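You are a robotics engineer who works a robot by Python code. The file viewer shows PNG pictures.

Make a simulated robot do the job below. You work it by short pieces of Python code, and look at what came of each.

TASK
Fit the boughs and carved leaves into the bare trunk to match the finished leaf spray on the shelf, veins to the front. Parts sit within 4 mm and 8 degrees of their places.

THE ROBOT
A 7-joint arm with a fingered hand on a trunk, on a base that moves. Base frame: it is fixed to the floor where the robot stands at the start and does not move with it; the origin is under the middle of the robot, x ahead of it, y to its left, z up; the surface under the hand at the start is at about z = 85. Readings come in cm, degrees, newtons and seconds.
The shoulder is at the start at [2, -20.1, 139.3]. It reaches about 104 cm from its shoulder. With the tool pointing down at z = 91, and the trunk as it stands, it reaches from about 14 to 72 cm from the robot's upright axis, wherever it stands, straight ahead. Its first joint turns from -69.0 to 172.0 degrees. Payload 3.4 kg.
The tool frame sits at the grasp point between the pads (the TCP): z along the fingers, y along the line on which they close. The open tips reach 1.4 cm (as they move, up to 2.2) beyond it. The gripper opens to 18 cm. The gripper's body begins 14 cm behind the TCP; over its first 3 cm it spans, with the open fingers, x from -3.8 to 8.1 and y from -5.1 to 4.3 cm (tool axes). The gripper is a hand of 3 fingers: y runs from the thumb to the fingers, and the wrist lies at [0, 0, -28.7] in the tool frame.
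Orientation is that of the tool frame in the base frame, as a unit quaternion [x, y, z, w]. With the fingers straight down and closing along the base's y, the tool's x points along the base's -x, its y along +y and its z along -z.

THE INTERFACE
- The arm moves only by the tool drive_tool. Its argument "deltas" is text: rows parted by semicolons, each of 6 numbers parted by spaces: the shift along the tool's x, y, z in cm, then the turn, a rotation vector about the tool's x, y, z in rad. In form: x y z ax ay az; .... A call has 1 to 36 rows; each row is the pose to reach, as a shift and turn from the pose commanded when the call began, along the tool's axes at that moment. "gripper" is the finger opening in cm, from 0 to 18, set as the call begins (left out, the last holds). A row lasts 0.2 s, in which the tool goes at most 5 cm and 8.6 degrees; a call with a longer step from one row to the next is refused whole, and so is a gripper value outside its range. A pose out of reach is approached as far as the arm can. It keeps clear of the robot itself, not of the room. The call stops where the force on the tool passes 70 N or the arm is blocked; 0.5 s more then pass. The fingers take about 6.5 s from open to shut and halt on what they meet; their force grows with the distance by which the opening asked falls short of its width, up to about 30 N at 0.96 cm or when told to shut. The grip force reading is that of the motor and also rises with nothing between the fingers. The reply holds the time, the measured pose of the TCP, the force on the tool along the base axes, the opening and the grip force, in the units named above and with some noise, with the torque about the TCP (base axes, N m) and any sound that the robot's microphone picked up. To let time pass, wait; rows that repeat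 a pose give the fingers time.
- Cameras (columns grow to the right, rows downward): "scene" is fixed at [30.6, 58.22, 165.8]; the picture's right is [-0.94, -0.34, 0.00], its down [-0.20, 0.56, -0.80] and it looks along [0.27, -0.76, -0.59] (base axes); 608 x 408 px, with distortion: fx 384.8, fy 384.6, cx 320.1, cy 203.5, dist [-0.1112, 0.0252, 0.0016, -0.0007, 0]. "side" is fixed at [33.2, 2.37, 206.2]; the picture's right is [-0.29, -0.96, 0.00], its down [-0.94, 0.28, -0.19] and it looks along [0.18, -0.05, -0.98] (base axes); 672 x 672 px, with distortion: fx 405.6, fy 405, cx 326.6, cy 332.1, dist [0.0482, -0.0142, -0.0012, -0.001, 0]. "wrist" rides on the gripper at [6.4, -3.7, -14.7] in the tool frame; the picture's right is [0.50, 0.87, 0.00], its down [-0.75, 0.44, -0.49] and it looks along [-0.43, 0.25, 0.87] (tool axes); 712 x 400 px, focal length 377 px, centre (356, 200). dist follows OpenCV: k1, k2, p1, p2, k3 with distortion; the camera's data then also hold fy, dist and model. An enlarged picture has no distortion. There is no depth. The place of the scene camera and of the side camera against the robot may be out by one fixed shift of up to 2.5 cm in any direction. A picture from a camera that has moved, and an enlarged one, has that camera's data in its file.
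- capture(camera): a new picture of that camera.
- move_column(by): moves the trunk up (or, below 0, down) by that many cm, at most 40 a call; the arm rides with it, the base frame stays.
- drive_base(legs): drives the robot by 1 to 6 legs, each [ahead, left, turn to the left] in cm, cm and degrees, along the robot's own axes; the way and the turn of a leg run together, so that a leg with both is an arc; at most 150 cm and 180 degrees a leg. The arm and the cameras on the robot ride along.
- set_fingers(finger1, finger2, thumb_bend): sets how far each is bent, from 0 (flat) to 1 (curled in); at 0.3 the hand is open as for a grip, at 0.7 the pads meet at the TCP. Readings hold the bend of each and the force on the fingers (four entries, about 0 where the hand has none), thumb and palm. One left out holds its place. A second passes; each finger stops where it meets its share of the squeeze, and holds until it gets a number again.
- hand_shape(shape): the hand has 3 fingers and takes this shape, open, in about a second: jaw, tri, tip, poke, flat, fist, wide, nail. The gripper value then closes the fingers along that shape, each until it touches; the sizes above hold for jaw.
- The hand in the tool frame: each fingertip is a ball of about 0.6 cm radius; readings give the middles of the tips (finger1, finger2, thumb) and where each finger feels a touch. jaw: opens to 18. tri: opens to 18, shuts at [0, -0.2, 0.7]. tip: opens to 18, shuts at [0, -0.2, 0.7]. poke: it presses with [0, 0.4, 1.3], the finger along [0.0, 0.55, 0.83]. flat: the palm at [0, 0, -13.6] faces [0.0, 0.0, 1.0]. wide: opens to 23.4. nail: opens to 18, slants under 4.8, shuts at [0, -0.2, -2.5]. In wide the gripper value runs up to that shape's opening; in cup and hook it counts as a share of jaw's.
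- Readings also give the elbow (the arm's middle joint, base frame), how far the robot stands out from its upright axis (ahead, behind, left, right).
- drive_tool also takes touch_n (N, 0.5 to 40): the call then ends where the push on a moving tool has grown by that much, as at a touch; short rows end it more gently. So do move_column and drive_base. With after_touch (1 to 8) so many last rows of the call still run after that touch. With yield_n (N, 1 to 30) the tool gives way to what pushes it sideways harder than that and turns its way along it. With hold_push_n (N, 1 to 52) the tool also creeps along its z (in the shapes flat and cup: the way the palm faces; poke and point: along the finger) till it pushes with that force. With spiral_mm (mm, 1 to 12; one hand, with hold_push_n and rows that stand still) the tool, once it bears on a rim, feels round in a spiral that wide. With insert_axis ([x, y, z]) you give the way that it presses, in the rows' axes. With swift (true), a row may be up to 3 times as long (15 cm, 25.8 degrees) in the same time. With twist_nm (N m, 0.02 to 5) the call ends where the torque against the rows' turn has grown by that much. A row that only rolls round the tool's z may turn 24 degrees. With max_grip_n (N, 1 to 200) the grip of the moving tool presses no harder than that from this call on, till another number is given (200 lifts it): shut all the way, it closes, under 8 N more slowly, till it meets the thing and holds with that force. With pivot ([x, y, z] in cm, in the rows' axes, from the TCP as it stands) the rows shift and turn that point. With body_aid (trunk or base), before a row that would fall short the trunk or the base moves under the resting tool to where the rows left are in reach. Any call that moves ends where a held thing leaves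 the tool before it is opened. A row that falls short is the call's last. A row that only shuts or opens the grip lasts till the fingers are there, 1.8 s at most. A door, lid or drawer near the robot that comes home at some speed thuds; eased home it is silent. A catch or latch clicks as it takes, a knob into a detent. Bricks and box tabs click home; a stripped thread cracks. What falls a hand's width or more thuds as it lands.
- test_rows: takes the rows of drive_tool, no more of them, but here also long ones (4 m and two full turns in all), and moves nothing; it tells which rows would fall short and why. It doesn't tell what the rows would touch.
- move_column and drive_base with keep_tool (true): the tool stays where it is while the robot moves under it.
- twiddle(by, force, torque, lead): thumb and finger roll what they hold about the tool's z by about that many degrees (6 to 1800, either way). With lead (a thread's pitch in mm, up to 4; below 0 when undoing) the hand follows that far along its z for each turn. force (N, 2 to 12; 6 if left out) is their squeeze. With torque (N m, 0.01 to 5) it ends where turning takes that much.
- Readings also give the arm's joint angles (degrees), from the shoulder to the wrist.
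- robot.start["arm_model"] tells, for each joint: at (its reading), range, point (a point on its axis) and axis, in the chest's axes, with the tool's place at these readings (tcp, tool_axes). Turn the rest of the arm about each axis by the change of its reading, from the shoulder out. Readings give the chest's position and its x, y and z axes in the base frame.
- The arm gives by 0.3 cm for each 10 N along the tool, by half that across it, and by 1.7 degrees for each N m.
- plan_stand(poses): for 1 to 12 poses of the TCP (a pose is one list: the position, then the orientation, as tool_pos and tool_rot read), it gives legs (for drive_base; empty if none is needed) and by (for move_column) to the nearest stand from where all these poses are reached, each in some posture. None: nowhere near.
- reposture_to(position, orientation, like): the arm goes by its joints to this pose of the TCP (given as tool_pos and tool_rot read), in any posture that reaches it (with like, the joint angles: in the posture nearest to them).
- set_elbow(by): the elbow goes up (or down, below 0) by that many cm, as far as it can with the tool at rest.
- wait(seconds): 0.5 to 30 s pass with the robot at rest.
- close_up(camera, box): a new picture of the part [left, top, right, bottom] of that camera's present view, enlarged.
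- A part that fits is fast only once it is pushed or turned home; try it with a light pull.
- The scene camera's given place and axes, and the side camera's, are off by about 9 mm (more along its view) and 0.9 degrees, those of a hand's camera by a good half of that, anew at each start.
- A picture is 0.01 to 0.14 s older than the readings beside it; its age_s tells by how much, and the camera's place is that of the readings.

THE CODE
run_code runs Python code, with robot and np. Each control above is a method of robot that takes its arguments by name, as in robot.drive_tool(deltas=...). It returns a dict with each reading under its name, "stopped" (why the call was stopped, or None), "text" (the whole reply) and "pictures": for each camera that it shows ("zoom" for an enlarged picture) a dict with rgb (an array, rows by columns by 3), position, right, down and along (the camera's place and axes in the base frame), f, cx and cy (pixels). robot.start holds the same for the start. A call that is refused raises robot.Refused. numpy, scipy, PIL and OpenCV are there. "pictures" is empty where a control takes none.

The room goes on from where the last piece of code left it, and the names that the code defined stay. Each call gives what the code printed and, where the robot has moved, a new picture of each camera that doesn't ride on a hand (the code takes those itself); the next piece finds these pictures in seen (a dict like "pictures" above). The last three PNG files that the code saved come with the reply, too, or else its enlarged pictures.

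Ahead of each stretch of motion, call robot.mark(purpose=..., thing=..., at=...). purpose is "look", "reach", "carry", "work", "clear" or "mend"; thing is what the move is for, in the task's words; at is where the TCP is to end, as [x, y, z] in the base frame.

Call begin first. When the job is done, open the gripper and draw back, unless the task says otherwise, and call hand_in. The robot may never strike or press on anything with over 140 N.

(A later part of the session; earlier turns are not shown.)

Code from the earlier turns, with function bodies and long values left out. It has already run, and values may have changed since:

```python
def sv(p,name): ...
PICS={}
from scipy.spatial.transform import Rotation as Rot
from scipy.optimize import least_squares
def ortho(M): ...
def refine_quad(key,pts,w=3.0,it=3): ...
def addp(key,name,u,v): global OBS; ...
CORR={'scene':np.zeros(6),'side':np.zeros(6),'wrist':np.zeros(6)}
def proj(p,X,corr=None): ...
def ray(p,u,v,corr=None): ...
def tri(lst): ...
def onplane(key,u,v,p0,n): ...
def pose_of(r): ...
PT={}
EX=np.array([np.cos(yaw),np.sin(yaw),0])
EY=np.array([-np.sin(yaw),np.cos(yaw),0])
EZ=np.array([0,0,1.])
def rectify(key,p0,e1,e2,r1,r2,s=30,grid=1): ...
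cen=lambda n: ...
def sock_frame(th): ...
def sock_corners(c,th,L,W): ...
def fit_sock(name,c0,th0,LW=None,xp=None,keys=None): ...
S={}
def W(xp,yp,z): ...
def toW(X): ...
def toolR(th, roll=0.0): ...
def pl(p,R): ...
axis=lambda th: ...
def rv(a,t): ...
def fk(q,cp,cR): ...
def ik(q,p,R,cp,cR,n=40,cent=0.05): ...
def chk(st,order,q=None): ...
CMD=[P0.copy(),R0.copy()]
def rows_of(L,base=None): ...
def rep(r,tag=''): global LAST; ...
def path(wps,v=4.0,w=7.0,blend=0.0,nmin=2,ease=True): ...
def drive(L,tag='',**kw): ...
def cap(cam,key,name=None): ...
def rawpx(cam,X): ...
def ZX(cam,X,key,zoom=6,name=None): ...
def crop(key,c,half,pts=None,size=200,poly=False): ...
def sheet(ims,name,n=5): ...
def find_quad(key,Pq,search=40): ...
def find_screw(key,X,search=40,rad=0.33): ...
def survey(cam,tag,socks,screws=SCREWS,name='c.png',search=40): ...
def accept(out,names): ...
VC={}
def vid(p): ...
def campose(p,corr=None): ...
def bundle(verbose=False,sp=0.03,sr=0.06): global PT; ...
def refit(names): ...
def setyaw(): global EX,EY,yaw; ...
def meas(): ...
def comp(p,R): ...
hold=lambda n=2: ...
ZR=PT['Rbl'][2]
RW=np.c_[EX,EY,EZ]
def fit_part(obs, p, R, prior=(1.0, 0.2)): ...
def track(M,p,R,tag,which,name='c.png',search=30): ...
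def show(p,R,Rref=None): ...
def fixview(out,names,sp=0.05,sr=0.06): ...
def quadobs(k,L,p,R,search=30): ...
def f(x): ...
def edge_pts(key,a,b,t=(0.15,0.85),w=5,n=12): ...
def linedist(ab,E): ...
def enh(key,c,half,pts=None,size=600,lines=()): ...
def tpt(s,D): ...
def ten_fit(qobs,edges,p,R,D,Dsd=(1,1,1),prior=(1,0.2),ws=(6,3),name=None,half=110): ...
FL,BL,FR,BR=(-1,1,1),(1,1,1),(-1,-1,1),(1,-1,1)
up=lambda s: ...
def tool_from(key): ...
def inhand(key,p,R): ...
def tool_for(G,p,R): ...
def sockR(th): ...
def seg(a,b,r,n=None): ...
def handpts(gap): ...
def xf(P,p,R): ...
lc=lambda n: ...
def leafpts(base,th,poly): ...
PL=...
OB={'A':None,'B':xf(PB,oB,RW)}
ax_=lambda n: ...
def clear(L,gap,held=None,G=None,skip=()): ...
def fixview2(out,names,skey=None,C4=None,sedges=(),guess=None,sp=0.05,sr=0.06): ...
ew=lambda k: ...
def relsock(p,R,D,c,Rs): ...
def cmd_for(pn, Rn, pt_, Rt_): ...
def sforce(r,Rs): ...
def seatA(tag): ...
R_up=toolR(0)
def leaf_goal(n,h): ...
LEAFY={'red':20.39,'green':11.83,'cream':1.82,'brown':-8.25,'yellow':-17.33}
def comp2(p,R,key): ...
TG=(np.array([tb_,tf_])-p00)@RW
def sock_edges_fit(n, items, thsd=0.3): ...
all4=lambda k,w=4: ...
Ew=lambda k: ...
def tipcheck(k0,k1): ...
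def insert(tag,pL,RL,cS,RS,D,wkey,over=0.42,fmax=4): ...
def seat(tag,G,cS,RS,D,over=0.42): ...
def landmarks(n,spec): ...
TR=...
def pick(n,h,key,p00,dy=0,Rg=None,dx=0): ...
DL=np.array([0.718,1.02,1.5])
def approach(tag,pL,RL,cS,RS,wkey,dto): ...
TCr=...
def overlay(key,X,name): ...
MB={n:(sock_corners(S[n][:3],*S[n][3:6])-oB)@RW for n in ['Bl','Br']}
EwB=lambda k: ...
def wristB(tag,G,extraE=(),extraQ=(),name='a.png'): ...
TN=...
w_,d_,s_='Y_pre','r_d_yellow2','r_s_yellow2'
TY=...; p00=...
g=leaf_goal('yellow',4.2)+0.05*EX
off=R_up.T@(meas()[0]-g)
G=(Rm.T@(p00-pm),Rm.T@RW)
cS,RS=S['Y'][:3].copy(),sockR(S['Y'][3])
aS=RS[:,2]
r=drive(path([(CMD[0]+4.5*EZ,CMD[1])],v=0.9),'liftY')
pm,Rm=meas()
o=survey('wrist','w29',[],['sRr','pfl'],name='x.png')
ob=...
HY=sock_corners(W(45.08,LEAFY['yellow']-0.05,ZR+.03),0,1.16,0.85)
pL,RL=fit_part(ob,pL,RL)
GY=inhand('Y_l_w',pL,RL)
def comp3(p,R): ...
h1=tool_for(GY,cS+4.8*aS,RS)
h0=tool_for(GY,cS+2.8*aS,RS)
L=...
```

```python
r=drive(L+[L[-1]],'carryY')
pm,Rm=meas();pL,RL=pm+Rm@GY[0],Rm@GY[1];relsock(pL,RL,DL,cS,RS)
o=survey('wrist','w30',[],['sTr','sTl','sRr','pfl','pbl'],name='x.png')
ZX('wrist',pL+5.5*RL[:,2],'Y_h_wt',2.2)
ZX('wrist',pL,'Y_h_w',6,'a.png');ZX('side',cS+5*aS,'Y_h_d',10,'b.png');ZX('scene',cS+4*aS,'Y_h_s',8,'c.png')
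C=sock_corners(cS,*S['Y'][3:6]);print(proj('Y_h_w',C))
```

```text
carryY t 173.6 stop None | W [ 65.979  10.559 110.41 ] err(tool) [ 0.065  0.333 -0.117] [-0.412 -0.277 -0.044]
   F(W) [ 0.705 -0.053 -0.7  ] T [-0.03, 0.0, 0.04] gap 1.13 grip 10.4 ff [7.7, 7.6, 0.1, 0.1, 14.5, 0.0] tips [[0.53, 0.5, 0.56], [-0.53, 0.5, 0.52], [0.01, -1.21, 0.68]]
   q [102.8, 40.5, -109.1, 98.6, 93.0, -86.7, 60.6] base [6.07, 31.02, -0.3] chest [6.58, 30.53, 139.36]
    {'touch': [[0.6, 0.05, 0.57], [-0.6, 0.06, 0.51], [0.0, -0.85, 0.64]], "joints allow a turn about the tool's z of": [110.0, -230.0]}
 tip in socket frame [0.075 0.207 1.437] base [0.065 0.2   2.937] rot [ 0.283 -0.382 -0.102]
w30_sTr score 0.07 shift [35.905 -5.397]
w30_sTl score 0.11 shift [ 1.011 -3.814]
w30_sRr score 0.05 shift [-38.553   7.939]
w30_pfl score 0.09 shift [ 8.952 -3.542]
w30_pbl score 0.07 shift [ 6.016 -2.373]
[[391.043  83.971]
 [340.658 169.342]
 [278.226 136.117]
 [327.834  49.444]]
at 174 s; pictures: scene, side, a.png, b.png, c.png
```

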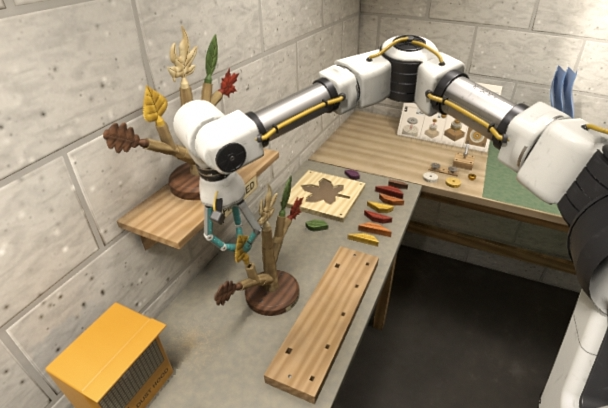

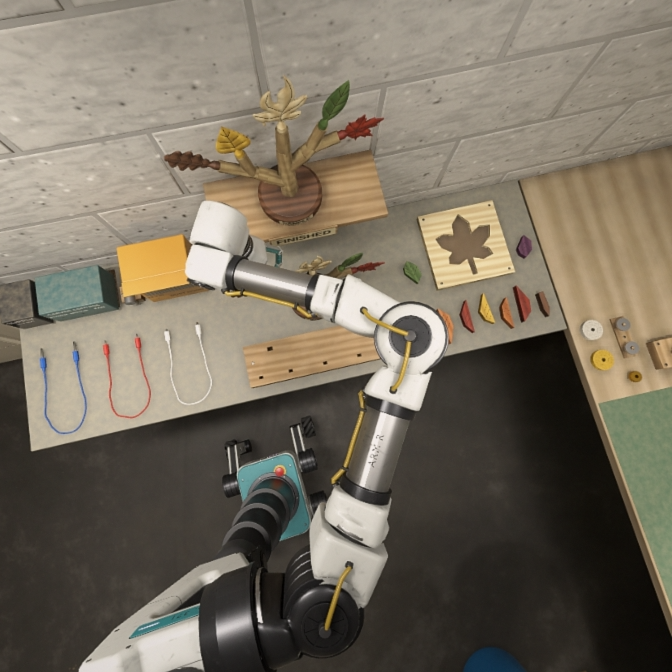

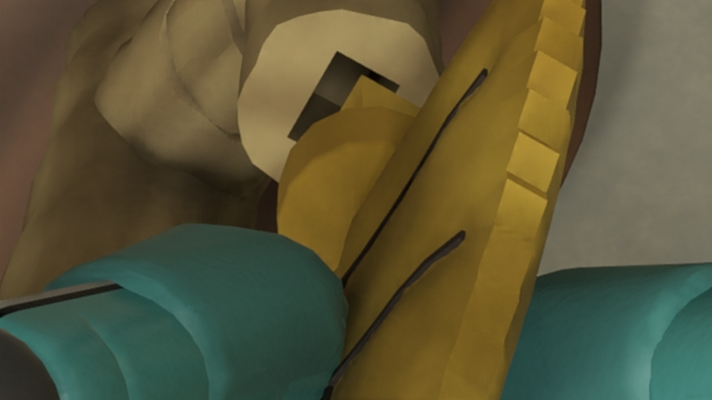

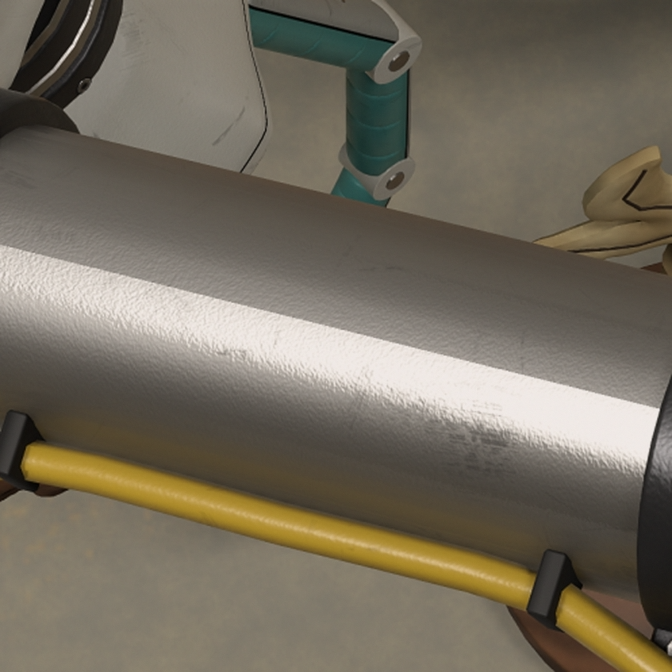

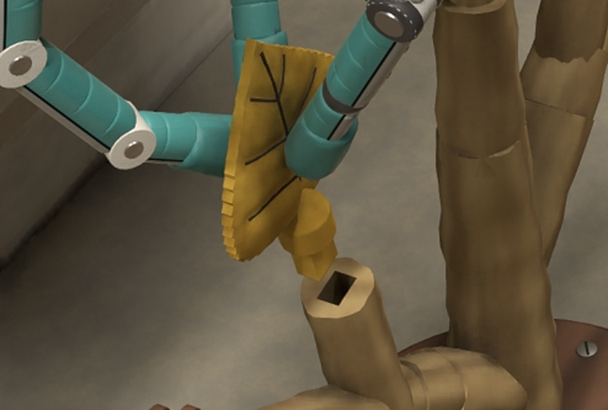

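```python
fixview2(o,['sTl','pfl','pbl'],'Y_h_w',C,[(3,2,(.1,.9)),(3,0,(.08,.9))],(3,(337,51)),sp=0.15,sr=0.15)
pt,Rt=tool_from('Y_h_w');pL,RL=pt+Rt@GY[0],Rt@GY[1];relsock(pL,RL,DL,cS,RS)
ob=[('Y_h_w',np.array([tpt(FL,DL),TY[3]]),np.array([(362,74),(463,233)])),('Y_h_s',TY[:4],np.array([(256,42),(245,39),(249,99),(245,165)]))]
pL,RL=fit_part(ob+[('Y_h_s',[tpt(FL,DL),tpt(BL,DL)],[(320,281),(297,273)])],pL,RL,prior=(.2,.02))
E=[('Y_h_w',FL,BL,(.1,.8)),('Y_h_w',FL,FR,(.05,.3)),('Y_h_s',FL,BL,(.15,.85)),('Y_h_s',FL,FR,(.15,.85)),('Y_h_s',BL,up(BL),(.1,.4))]
pL,RL,_=ten_fit(ob,E,pL,RL,DL,Dsd=(.003,.003,.02),prior=(.3,.03),ws=(4,3),name='a.png',half=130);relsock(pL,RL,DL,cS,RS)
overlay('Y_h_wt',pL+TY@RL.T,'b.png')
```

```text
view fix [-0.074 -0.069 -0.02 ] [-0.155 -0.047  0.131] rms 0.64
   sock edge 3 2 0.01 0.09
   sock edge 3 0 -0.00 0.11
    sTl [3.805 1.788]
    pfl [-1.823  1.394]
    pbl [ 0.559 -1.951]
 tip in socket frame [0.095 0.144 1.322] base [0.088 0.137 2.822] rot [ 0.266 -0.263 -0.232]
 fit rms px 1.04 sd [0.01  0.014 0.027] [0.06  0.081 0.353]
D [0.718 1.02  1.489] sd [0.008 0.012 0.027] [0.054 0.103 0.394] [0.003 0.003 0.016]
   Y_h_w (-1, 1, 1) (1, 1, 1) 0.30 0.72
   Y_h_w (-1, 1, 1) (-1, -1, 1) 0.03 0.17
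   Y_h_s (-1, 1, 1) (1, 1, 1) -0.48 0.15
   Y_h_s (-1, 1, 1) (-1, -1, 1) -0.13 0.28
   Y_h_s (1, 1, 1) (1, 1, 0) -0.36 0.03
   Y_h_w [-1.8  0.2  0.6 -0.3]
   Y_h_s [ 0.2 -2.2  0.7 -2.2  1.8  0.8  0.1 -0.5]
 tip in socket frame [0.058 0.322 1.545] base [0.056 0.29  3.044] rot [ 1.23  -0.103  0.628]
at 174 s; pictures: a.png, b.png
```

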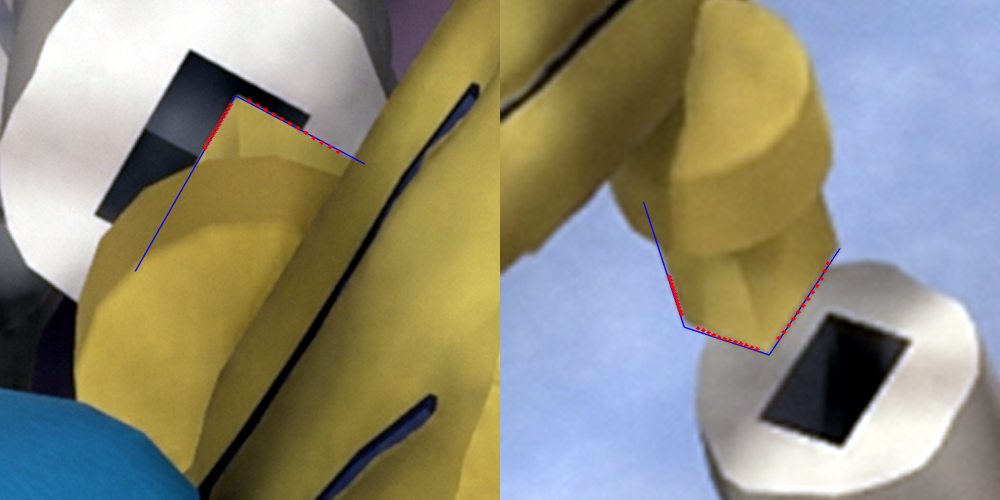

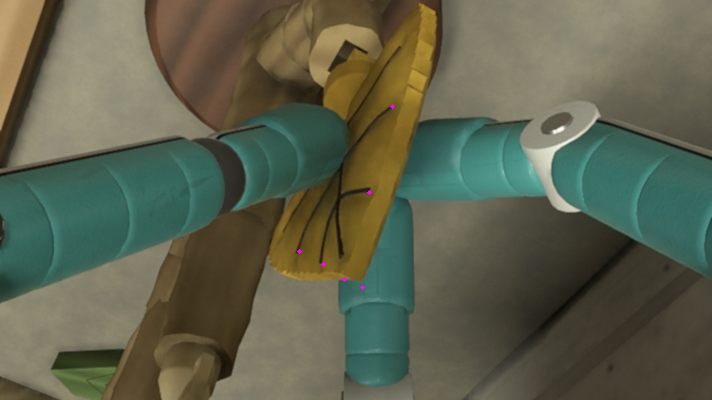

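```python
ZX('wrist',pL+RL@TY[[0,5]].mean(0),'Y_h_w2',6,'a.png');ZX('scene',pL+RL@TY[2],'Y_h_s2',16,'b.png')
print(proj('Y_h_w2',pL+TY@RL.T),proj('Y_h_s2',pL+TY@RL.T))
print(quadobs('Y_h_s',C,np.zeros(3),np.eye(3))[0])
sheet([crop(o[n][0],o[n][1],50,o[n][1]) for n in ['sTl','pfl','pbl']],'c.png')
```

```text
[[ 387.147  221.99 ]
 [ 437.018  244.028]
 [ 456.583  -16.373]
 [ 517.885 -250.015]
 [ 265.597  145.966]
 [ 328.912  180.633]] [[314.451  99.159]
 [296.328  93.95 ]
 [305.093 203.188]
 [295.2   315.446]
 [419.536 155.444]
 [363.195 127.447]]
Y_h_s score 90 [ 0.156 -0.135] 0.2
Y_h_s
at 174 s; pictures: a.png, b.png, c.png
```

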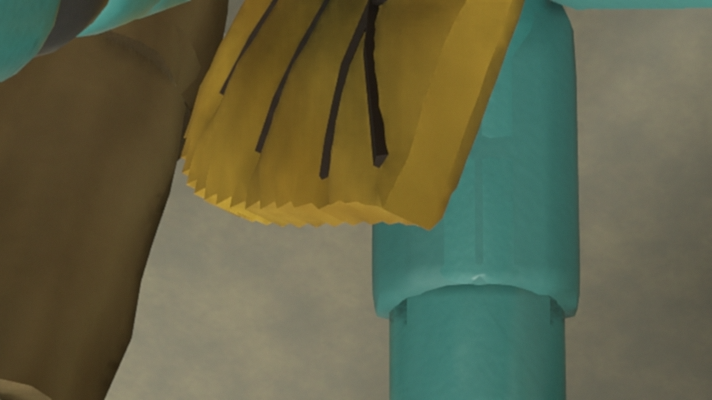

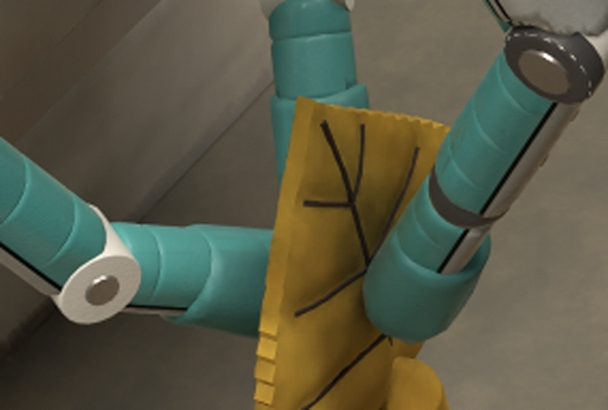

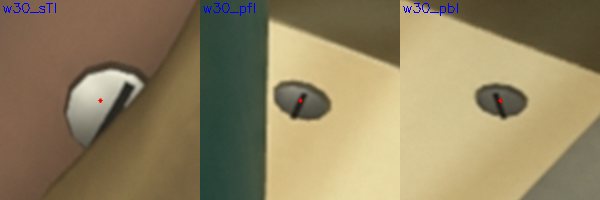

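```python
fixview2(o,['pfl','pbl'],'Y_h_w',C,[(3,2,(.1,.9)),(3,0,(.08,.9))],(3,(337,51)),sp=0.1,sr=0.1)
v=PICS['Y_h_w']['vid']
ob=[('Y_h_w',np.array([tpt(FL,DL),TY[3]]),np.array([(362,74),(463,233)]),np.array([1,3.])),('Y_h_w2',TY[[0,1,4,5]],np.array([(381,207),(431,230),(259,151),(324,177)]),np.full(4,4.)),
('Y_h_s2',TY,np.array([(314,101),(298,96),(304,204),(296,314),(417,148),(363,124)]),np.full(6,3.))]
EE=[edge_pts(k,*proj(k,pL+np.array([tpt(a,DL),tpt(b,DL)])@RL.T),t,3) for k,a,b,t in E]
se=[(3,2,(.1,.9)),(3,0,(.08,.9))];SE=[edge_pts('Y_h_w',*proj('Y_h_w',C[[i,j]]),t,3) for i,j,t in se]
def f(x):
    Cc=dict(CORR);Cc[v]=x[6:];p=pL+x[:3];R=RL@Rot.from_rotvec(x[3:6]).as_matrix()
    r=[((proj(k,p+Lc@R.T,Cc)-uv)/sg[:,None]).ravel() for k,Lc,uv,sg in ob]
    r+=[((proj(o[n][0],PT[n],Cc)-o[n][1])/1.0).ravel() for n in ['pfl','pbl']]
    r+=[linedist(proj(k,p+np.array([tpt(a,DL),tpt(b,DL)])@R.T,Cc),Q)/1.5 for (k,a,b,t),Q in zip(E,EE)]
    r+=[linedist(proj('Y_h_w',C[[i,j]],Cc),Q)/1.0 for (i,j,t),Q in zip(se,SE)]
    return np.concatenate(r+[x[6:9]/0.1,x[9:]/np.radians(0.1)])
s=least_squares(f,np.r_[np.zeros(6),VC[v]],loss='soft_l1');print(s.fun[:28].round(1),s.x[6:9],np.degrees(s.x[9:]),np.sqrt(np.diag(np.linalg.inv(s.jac.T@s.jac)))[:3])
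VC[v]=s.x[6:];pL,RL=pL+s.x[:3],RL@Rot.from_rotvec(s.x[3:6]).as_matrix();relsock(pL,RL,DL,cS,RS)
```

```text
view fix [-0.032 -0.01  -0.076] [-0.041 -0.125 -0.02 ] rms 0.31
   sock edge 3 2 -0.02 0.06
   sock edge 3 0 0.03 0.09
    pfl [-0.769  0.674]
    pbl [ 0.159 -0.338]
[-1.3  0.2  0.1 -1.1  0.1  1.4 -0.1  1.3  0.2 -3.  -0.2 -1.1  0.1 -0.7 -0.5 -0.8  0.1 -0.4 -0.8  0.3  1.2  2.5  0.3  1.1 -0.4  0.5  0.1 -0.3] [-0.031  0.006 -0.107] [-0.019 -0.129 -0.034] [0.009 0.017 0.027]
 tip in socket frame [0.057 0.321 1.563] base [0.053 0.29  3.063] rot [ 1.198 -0.159 -0.132]
at 174 s; pictures: none, as the robot has not moved
```

```python
GY2,ok=insert('Y',pL-0.03*RS[:,1]-0.05*aS,RL@rv(np.array([1.,0,0]),np.radians(-0.2)),cS,RS,DL,'Y_h_w')
ZX('scene',cS+3*aS,'t1',8,'a.png');ZX('wrist',cS+1*aS,'t2',6,'b.png')
```

```text
insY t 176.6 stop None | W [ 65.821   9.776 108.24 ] err(tool) [-0.121  0.218 -0.055] [-0.205 -0.349 -0.024]
   F(W) [ 0.293  0.12  -0.6  ] T [-0.02, 0.0, 0.03] gap 1.13 grip 11.0 ff [7.7, 7.7, 0.1, 0.1, 14.3, 0.0] tips [[0.53, 0.5, 0.56], [-0.53, 0.5, 0.52], [0.01, -1.21, 0.68]]
   q [101.0, 40.6, -110.0, 98.8, 90.8, -85.8, 61.2] base [6.07, 31.02, -0.3] chest [6.58, 30.54, 139.36]
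    {'touch': [[0.5, 0.05, 0.61], [-0.61, 0.11, 0.59], [0.0, -0.79, 0.75]], "joints allow a turn about the tool's z of": [110.0, -230.0]}
   F(socket) [ 0.293  0.231 -0.567] T [-0.02  -0.007  0.029]
 tip in socket frame [-0.147 -0.148 -0.745] base [-0.15  -0.145  0.755] rot [-0.097 -0.111  0.01 ]
at 177 s; pictures: scene, side, a.png, b.png
```

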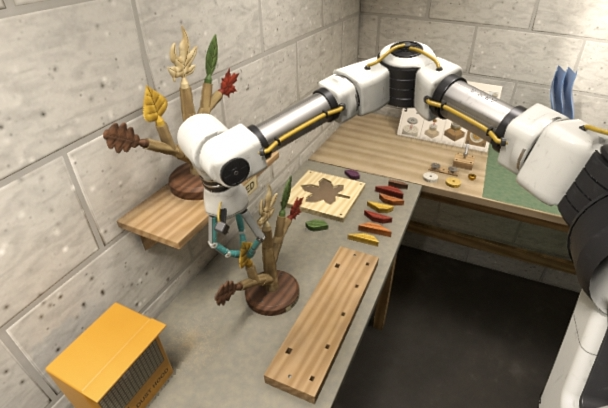

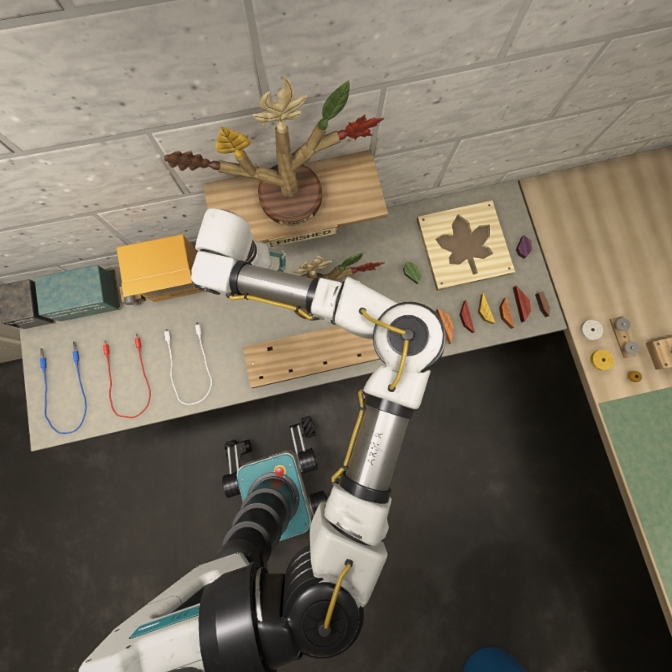

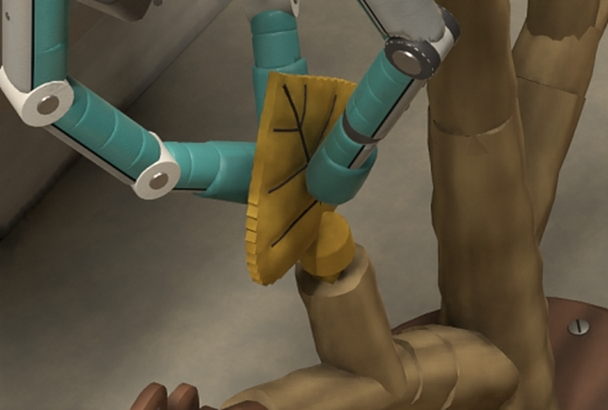

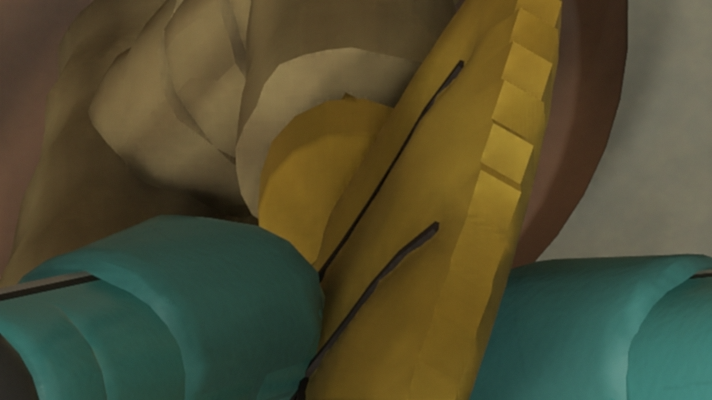

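```python
robot.mark(purpose='work',thing='press the yellow leaf home',at=[float(v) for v in tool_for(GY2,cS,RS)[0]])
d=1.08
r=drive([(CMD[0]-x*aS+0.05*(EX+RS[:,1])*min(1,2*x),CMD[1]) for x in list(np.linspace(0,d,7)[1:])+[d,d]],'seatY');sforce(r,RS)
pm,Rm=meas();relsock(pm+Rm@GY2[0],Rm@GY2[1],DL,cS,RS)
ZX('scene',cS+3*aS,'t1',8,'a.png')
assert (RS.T@np.array(r['mean force']))[2]>2 and not r['stopped']
OB['yellow']=xf(PL['yellow'],cS,RS);END=W(43,6,118)
robot.mark(purpose='clear',thing='yellow leaf and the finished spray',at=[float(v) for v in END])
r=drive([(CMD[0]+0.15*aS+s*0.12*EX,CMD[1]) for s in (0,0.5,1,1)],'relY',gripper=4.0)
ZX('scene',cS+3*aS,'t2',8,'b.png');cap('wrist','t','c.png')
L=path([(CMD[0]+8*axis(14)+0.1*EX,CMD[1]),(W(56,11,117),toolR(8)),(END,toolR(3))],v=2.6,blend=0.9)
dm=meas()[0]-CMD[0];clear([(p+dm,R) for p,R in L],4.0);clear([(p+dm,R) for p,R in L[3:]],4.0);print(robot.test_rows(deltas=rows_of(L))['text'])
```

```text
seatY t 178.2 stop None | W [ 65.959   9.806 107.37 ] err(tool) [ 0.024  0.303 -0.286] [-0.289 -0.427 -0.016]
   F(W) [-0.326  0.379  6.6  ] T [-0.01, 0.03, 0.0] gap 1.14 grip 10.8 ff [8.0, 8.0, 0.1, 0.0, 15.1, 0.1] tips [[0.47, 0.5, 0.5], [-0.53, 0.5, 0.52], [0.01, -1.21, 0.68]]
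   q [101.1, 40.1, -111.4, 98.2, 90.9, -84.4, 61.0] base [6.07, 31.02, -0.3] chest [6.49, 30.62, 139.37]
    {'mean force': [-0.12, -0.32, 6.58], 'touch': [[0.48, 0.11, 0.66], [-0.56, 0.13, 0.61], [-0.03, -0.8, 0.66]], "joints allow a turn about the tool's z of": [110.0, -230.0]}
   F(socket) [-0.098 -1.558  6.401] T [-0.012  0.029  0.005]
 tip in socket frame [ 0.     0.036 -1.594] base [-0.005  0.041 -0.094] rot [-0.175 -0.194  0.002]
relY t 179.6 stop None | W [ 65.997   9.688 107.24 ] err(tool) [-0.07   0.224  0.014] [-0.128 -0.433 -0.031]
   F(W) [-0.306  0.08   0.5  ] T [-0.01, 0.01, 0.0] gap 3.88 grip 0.0 ff [0.0, 0.0, 0.0, 0.0, 0.0, 0.0] tips [[2.15, 1.33, 0.76], [-2.19, 1.29, 0.71], [-0.05, -2.64, 0.8]]
   q [101.0, 40.2, -111.4, 98.1, 90.9, -84.5, 60.8] base [6.07, 31.02, -0.3] chest [6.58, 30.68, 139.27]
    {"joints allow a turn about the tool's z of": [110.0, -230.0]}
15 rows; clear: {('hand', 'B'): (3.4, 0), ('hand', 'cream'): (2.1, 0), ('hand', 'yellow'): (0.5, 0), ('hand', 'brown'): (3.2, 0), ('hand', 'shelf'): (2.3, 1), ('hand', 'sign'): (1.6, 0), ('hand', 'mbase'): (3.9, 0)}
12 rows; clear: {('hand', 'cream'): (3.8, 0), ('hand', 'yellow'): (2.1, 0), ('hand', 'shelf'): (3.1, 0), ('hand', 'sign'): (2.7, 0)}
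every row is in reach
fingertips at the last pose, as now bent (base frame): [[45.0, 5.2, 117.1], [44.7, 0.8, 117.3], [40.9, 3.3, 117.1]]
at 180 s; pictures: scene, side, a.png, b.png, c.png
```

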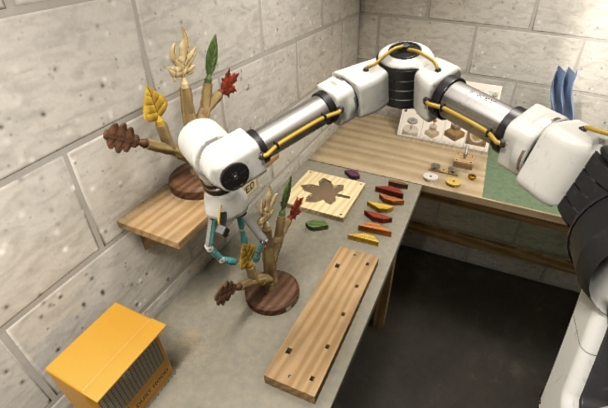

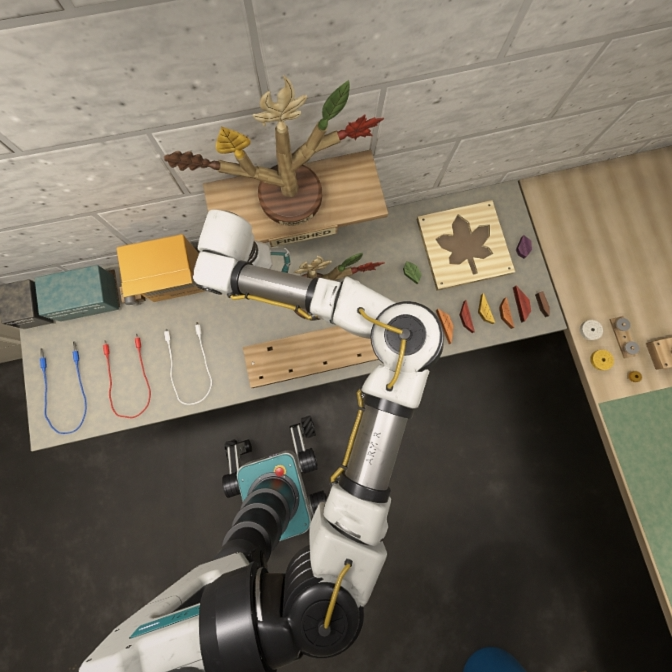

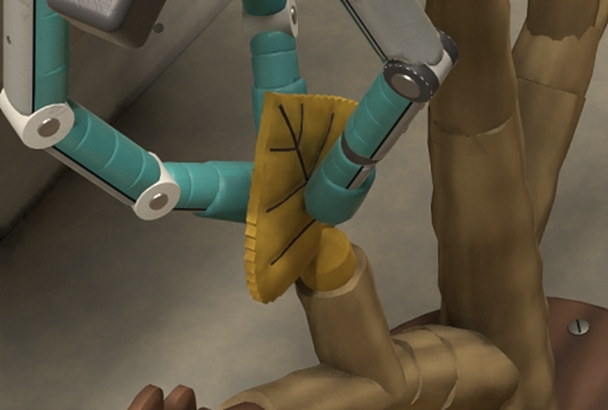

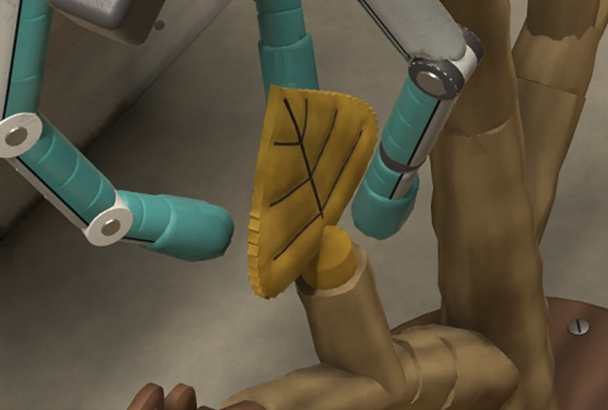

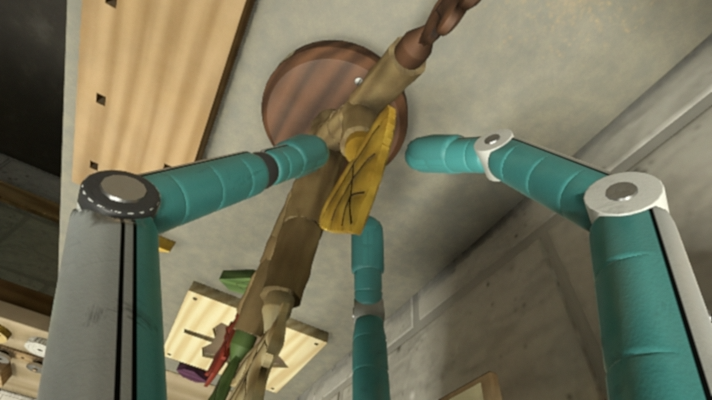

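```python
r=drive(path([(CMD[0]+8*axis(14)+0.1*EX,CMD[1]),(W(59,11.3,116.6),toolR(9))],v=2.6,blend=0.9),'back1')
r=drive(path([(END,toolR(3))],v=2.0),'back2',gripper=12)
ZX('side',W(65.6,1,106),'F_d',3.6,'a.png');ZX('scene',W(65.6,2,104),'F_s',2.8,'b.png')
```

```text
back1 t 181.8 stop None | W [ 59.23   11.356 116.61 ] err(tool) [ 0.054  0.23  -0.019] [ 0.017 -0.413  0.119]
   F(W) [ 0.274 -1.084 -0.1  ] T [-0.04, -0.02, 0.03] gap 3.93 grip 0.1 ff [0.0, 0.0, 0.1, 0.0, 0.0, 0.0] tips [[2.15, 1.33, 0.76], [-2.39, 1.28, 0.71], [-0.05, -2.64, 0.8]]
   q [110.0, 46.2, -106.4, 113.0, 98.0, -92.0, 67.9] base [6.07, 31.02, -0.3] chest [6.54, 30.66, 139.28]
    {"joints allow a turn about the tool's z of": [100.0, -240.0]}
back2 t 184.5 stop None | W [ 43.15    6.051 118.05 ] err(tool) [ 0.048  0.15  -0.053] [ 0.208 -0.412 -0.058]
   F(W) [ 0.345  0.825 -1.3  ] T [0.0, 0.01, 0.01] gap 12.1 grip 0.1 ff [0.0, 0.0, 0.0, 0.0, 0.0, 0.0] tips [[5.72, 3.24, 0.73], [-5.72, 3.33, 0.8], [0.02, -6.6, 0.76]]
   q [117.6, 70.8, -104.5, 141.9, 103.6, -93.8, 73.5] base [6.07, 31.02, -0.3] chest [6.39, 30.47, 139.31]
    {"joints allow a turn about the tool's z of": [100.0, -240.0]}
at 184 s; pictures: scene, side, a.png, b.png
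```

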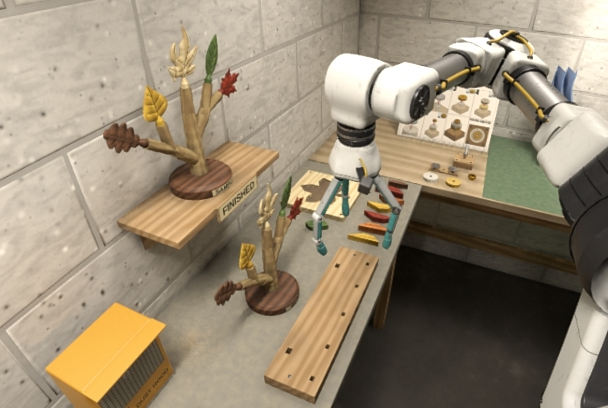

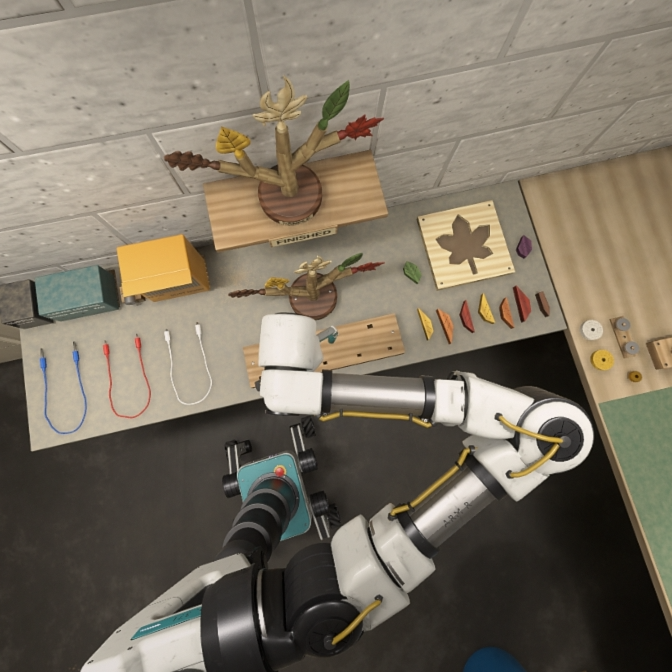

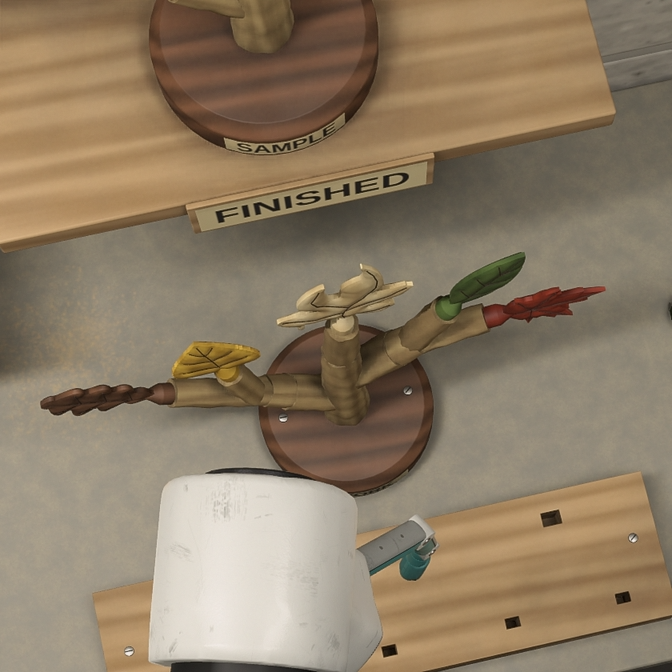

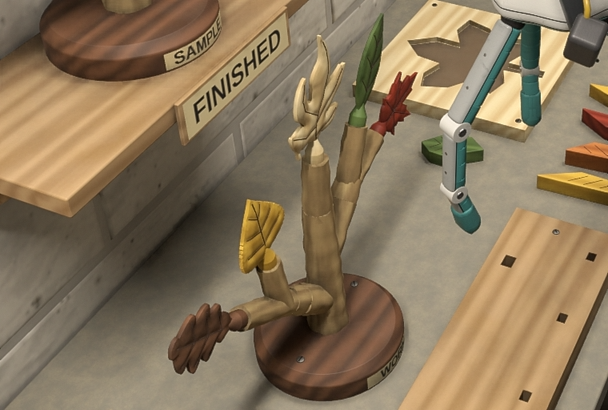

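```python
RTr,RTl=sockR(S['Tr'][3]),sockR(S['Tl'][3])
NOM={'cream':(S['Tt'][:3],sockR(S['Tt'][3]),TCr[[0,1]]),
'green':(S['Tr'][:3]+RTr@(lc('Al')-0.05*EZ),sockR(S['Tr'][3]+S['Al'][3]),TG[[1,0]]),
'red':(S['Tr'][:3]+RTr@(lc('Ar')-0.05*EZ),sockR(S['Tr'][3]+S['Ar'][3]),TR[[6,7]]),
'brown':(S['Tl'][:3]+RTl@(MB['Bl'].mean(0)-0.05*EZ),sockR(S['Tl'][3]+S['Bl'][3]),TN[[5,4]]),
'yellow':(S['Tl'][:3]+RTl@(MB['Br'].mean(0)-0.05*EZ),sockR(S['Tl'][3]+S['Br'][3]),TY[[0,1]])}
p,R,T=NOM['green'];dM=tri([('mG_d',425,134),('mG_s',312,68)])[0]-(p+R@T[1]);print('model offset',toW(dM))
for nm,dd,fn in [('work',0*dM,'a.png'),('model',dM,'b.png')]:
    ims=[]
    for cam in ['side','scene']:
        for n,(p,R,T) in NOM.items():
            X=p+T@R.T+dd;k=f'{nm}_{cam[:2]}_{n}';ZX(cam,X[0],k,10);o_,Rc=campose(PICS[k]);h=1.5*PICS[k]['f']/((X[0]-o_)@Rc[:,2])
            ims.append(crop(k,proj(k,X[0])[0],h,proj(k,X),240))
    sheet(ims,fn)
ims=[]
for cam in ['side','scene']:
    for n,X in [(n,v[0]) for n,v in NOM.items()]+[('boughR',S['Tr'][:3]),('boughL',S['Tl'][:3])]:
        k=f'j_{cam[:2]}_{n}';ZX(cam,X,k,10);o_,Rc=campose(PICS[k]);h=2.0*PICS[k]['f']/((X-o_)@Rc[:,2]);ims.append(crop(k,proj(k,X)[0],h,None,220))
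sheet(ims,'c.png',7)
```

```text
model offset [15.931  0.915 31.805]
at 184 s; pictures: a.png, b.png, c.png
```

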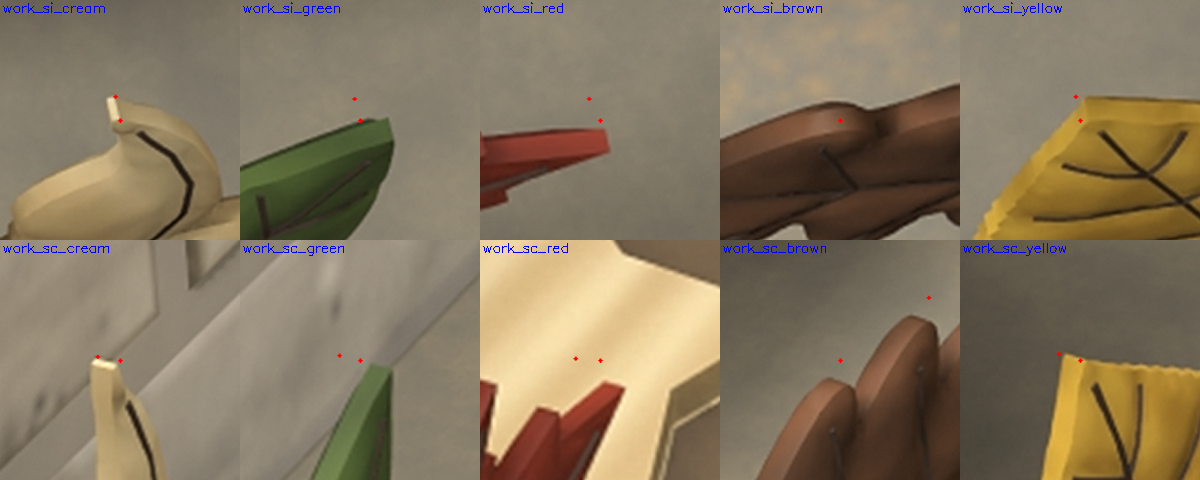

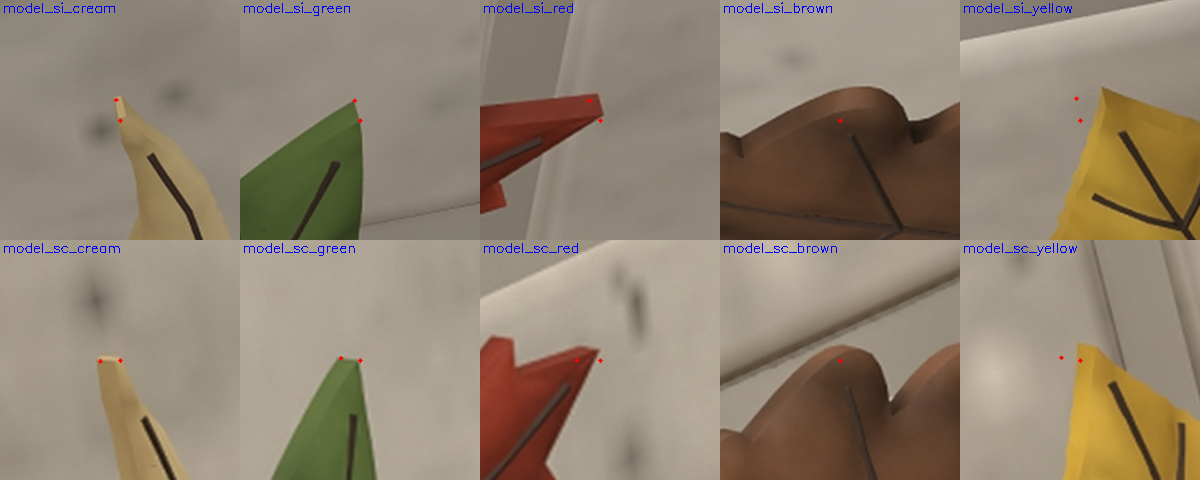

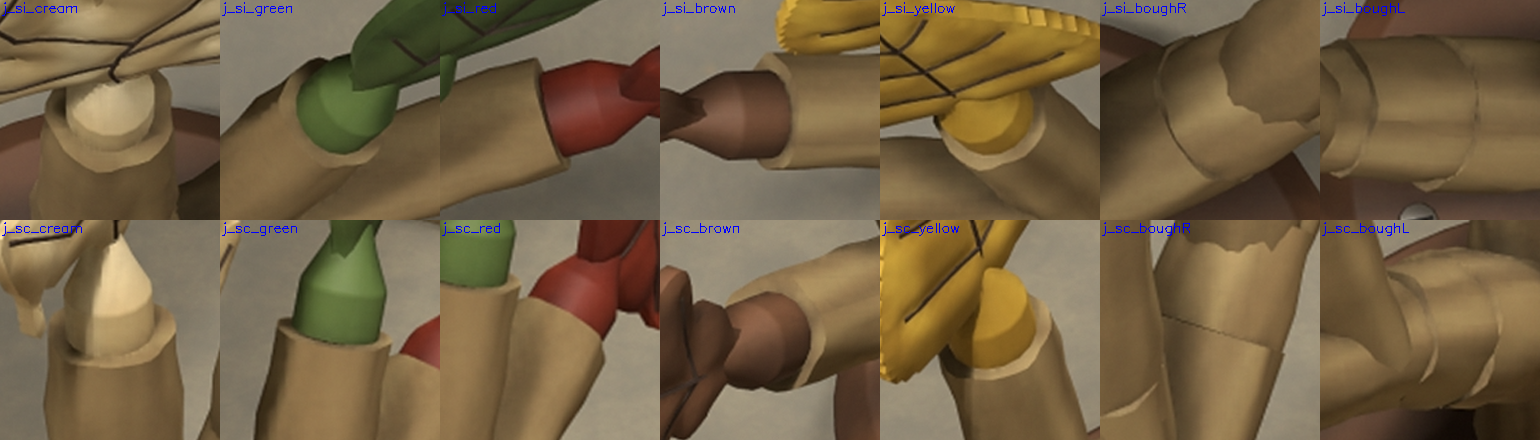

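```python
def uncrop(k,X,px):
    o_,Rc=campose(PICS[k]);h=1.5*PICS[k]['f']/((X-o_)@Rc[:,2]);return proj(k,X)[0]+(np.array(px)-120)*h/120
for n,a,b in [('cream',(114,121),(116,123)),('green',(154,142),(152,128)),('red',(129,151),(145,148)),('yellow',(131,121),(122,120))]:
    p,R,T=NOM[n];X=p+R@T[0];Y,e=tri([(f'work_si_{n}',*uncrop(f'work_si_{n}',X,a)),(f'work_sc_{n}',*uncrop(f'work_sc_{n}',X,b))])
    d=R.T@(Y-X);print(n,'tip off (leaf axes)',d,'lean<= %.1f deg'%np.degrees(np.hypot(*d[:2])/T[0][2]),e)
print('green tip at t=85',proj('R_h_d',NOM['green'][0]+NOM['green'][1]@TG[0]))
a=np.linspace(0,2*np.pi,14,endpoint=False);ring=np.c_[0.78*np.cos(a),0.78*np.sin(a),0*a+0.04];ims=[]
for cam in ['si','sc']:
    for n,(p,R,T) in NOM.items():
        k=f'j_{cam}_{n}';o_,Rc=campose(PICS[k]);h=1.5*PICS[k]['f']/((p-o_)@Rc[:,2]);ims.append(crop(k,proj(k,p)[0],h,proj(k,p+ring@R.T),240))
sheet(ims,'a.png')
X=NOM['green'][0]+NOM['green'][1]@TG[0]
sheet([crop(k,proj(k,X)[0],60,proj(k,X),300) for k in ['R_h_d','work_si_green']],'b.png')
```

```text
cream tip off (leaf axes) [ 0.009  0.077 -0.008] lean<= 0.4 deg [0.004, 0.004]
green tip off (leaf axes) [-0.258 -0.47  -0.089] lean<= 2.9 deg [0.019, 0.019]
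red tip off (leaf axes) [-0.288 -0.422 -0.024] lean<= 3.4 deg [0.0, 0.0]
yellow tip off (leaf axes) [ 0.025 -0.092 -0.13 ] lean<= 0.7 deg [0.03, 0.03]
green tip at t=85 [[240.701 202.815]]
at 184 s; pictures: a.png, b.png
```

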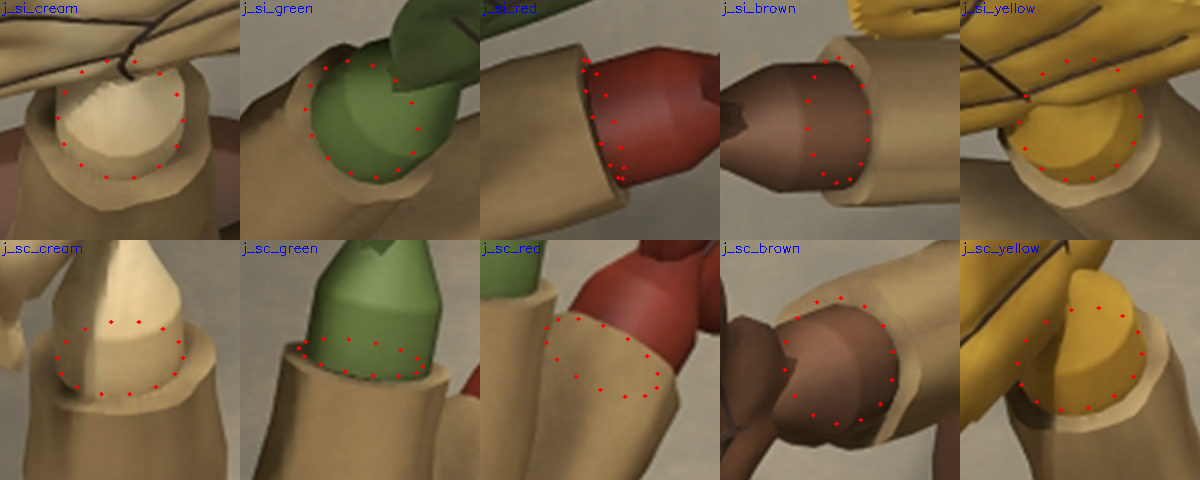

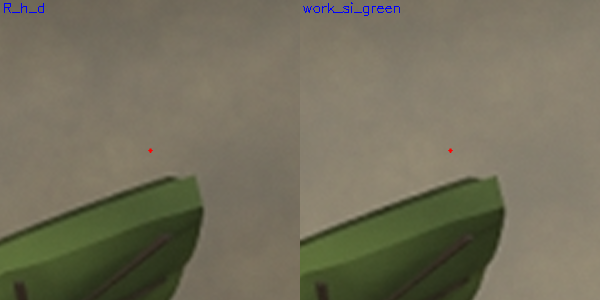

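Request:
hand_in()

```text
Handed in.
```

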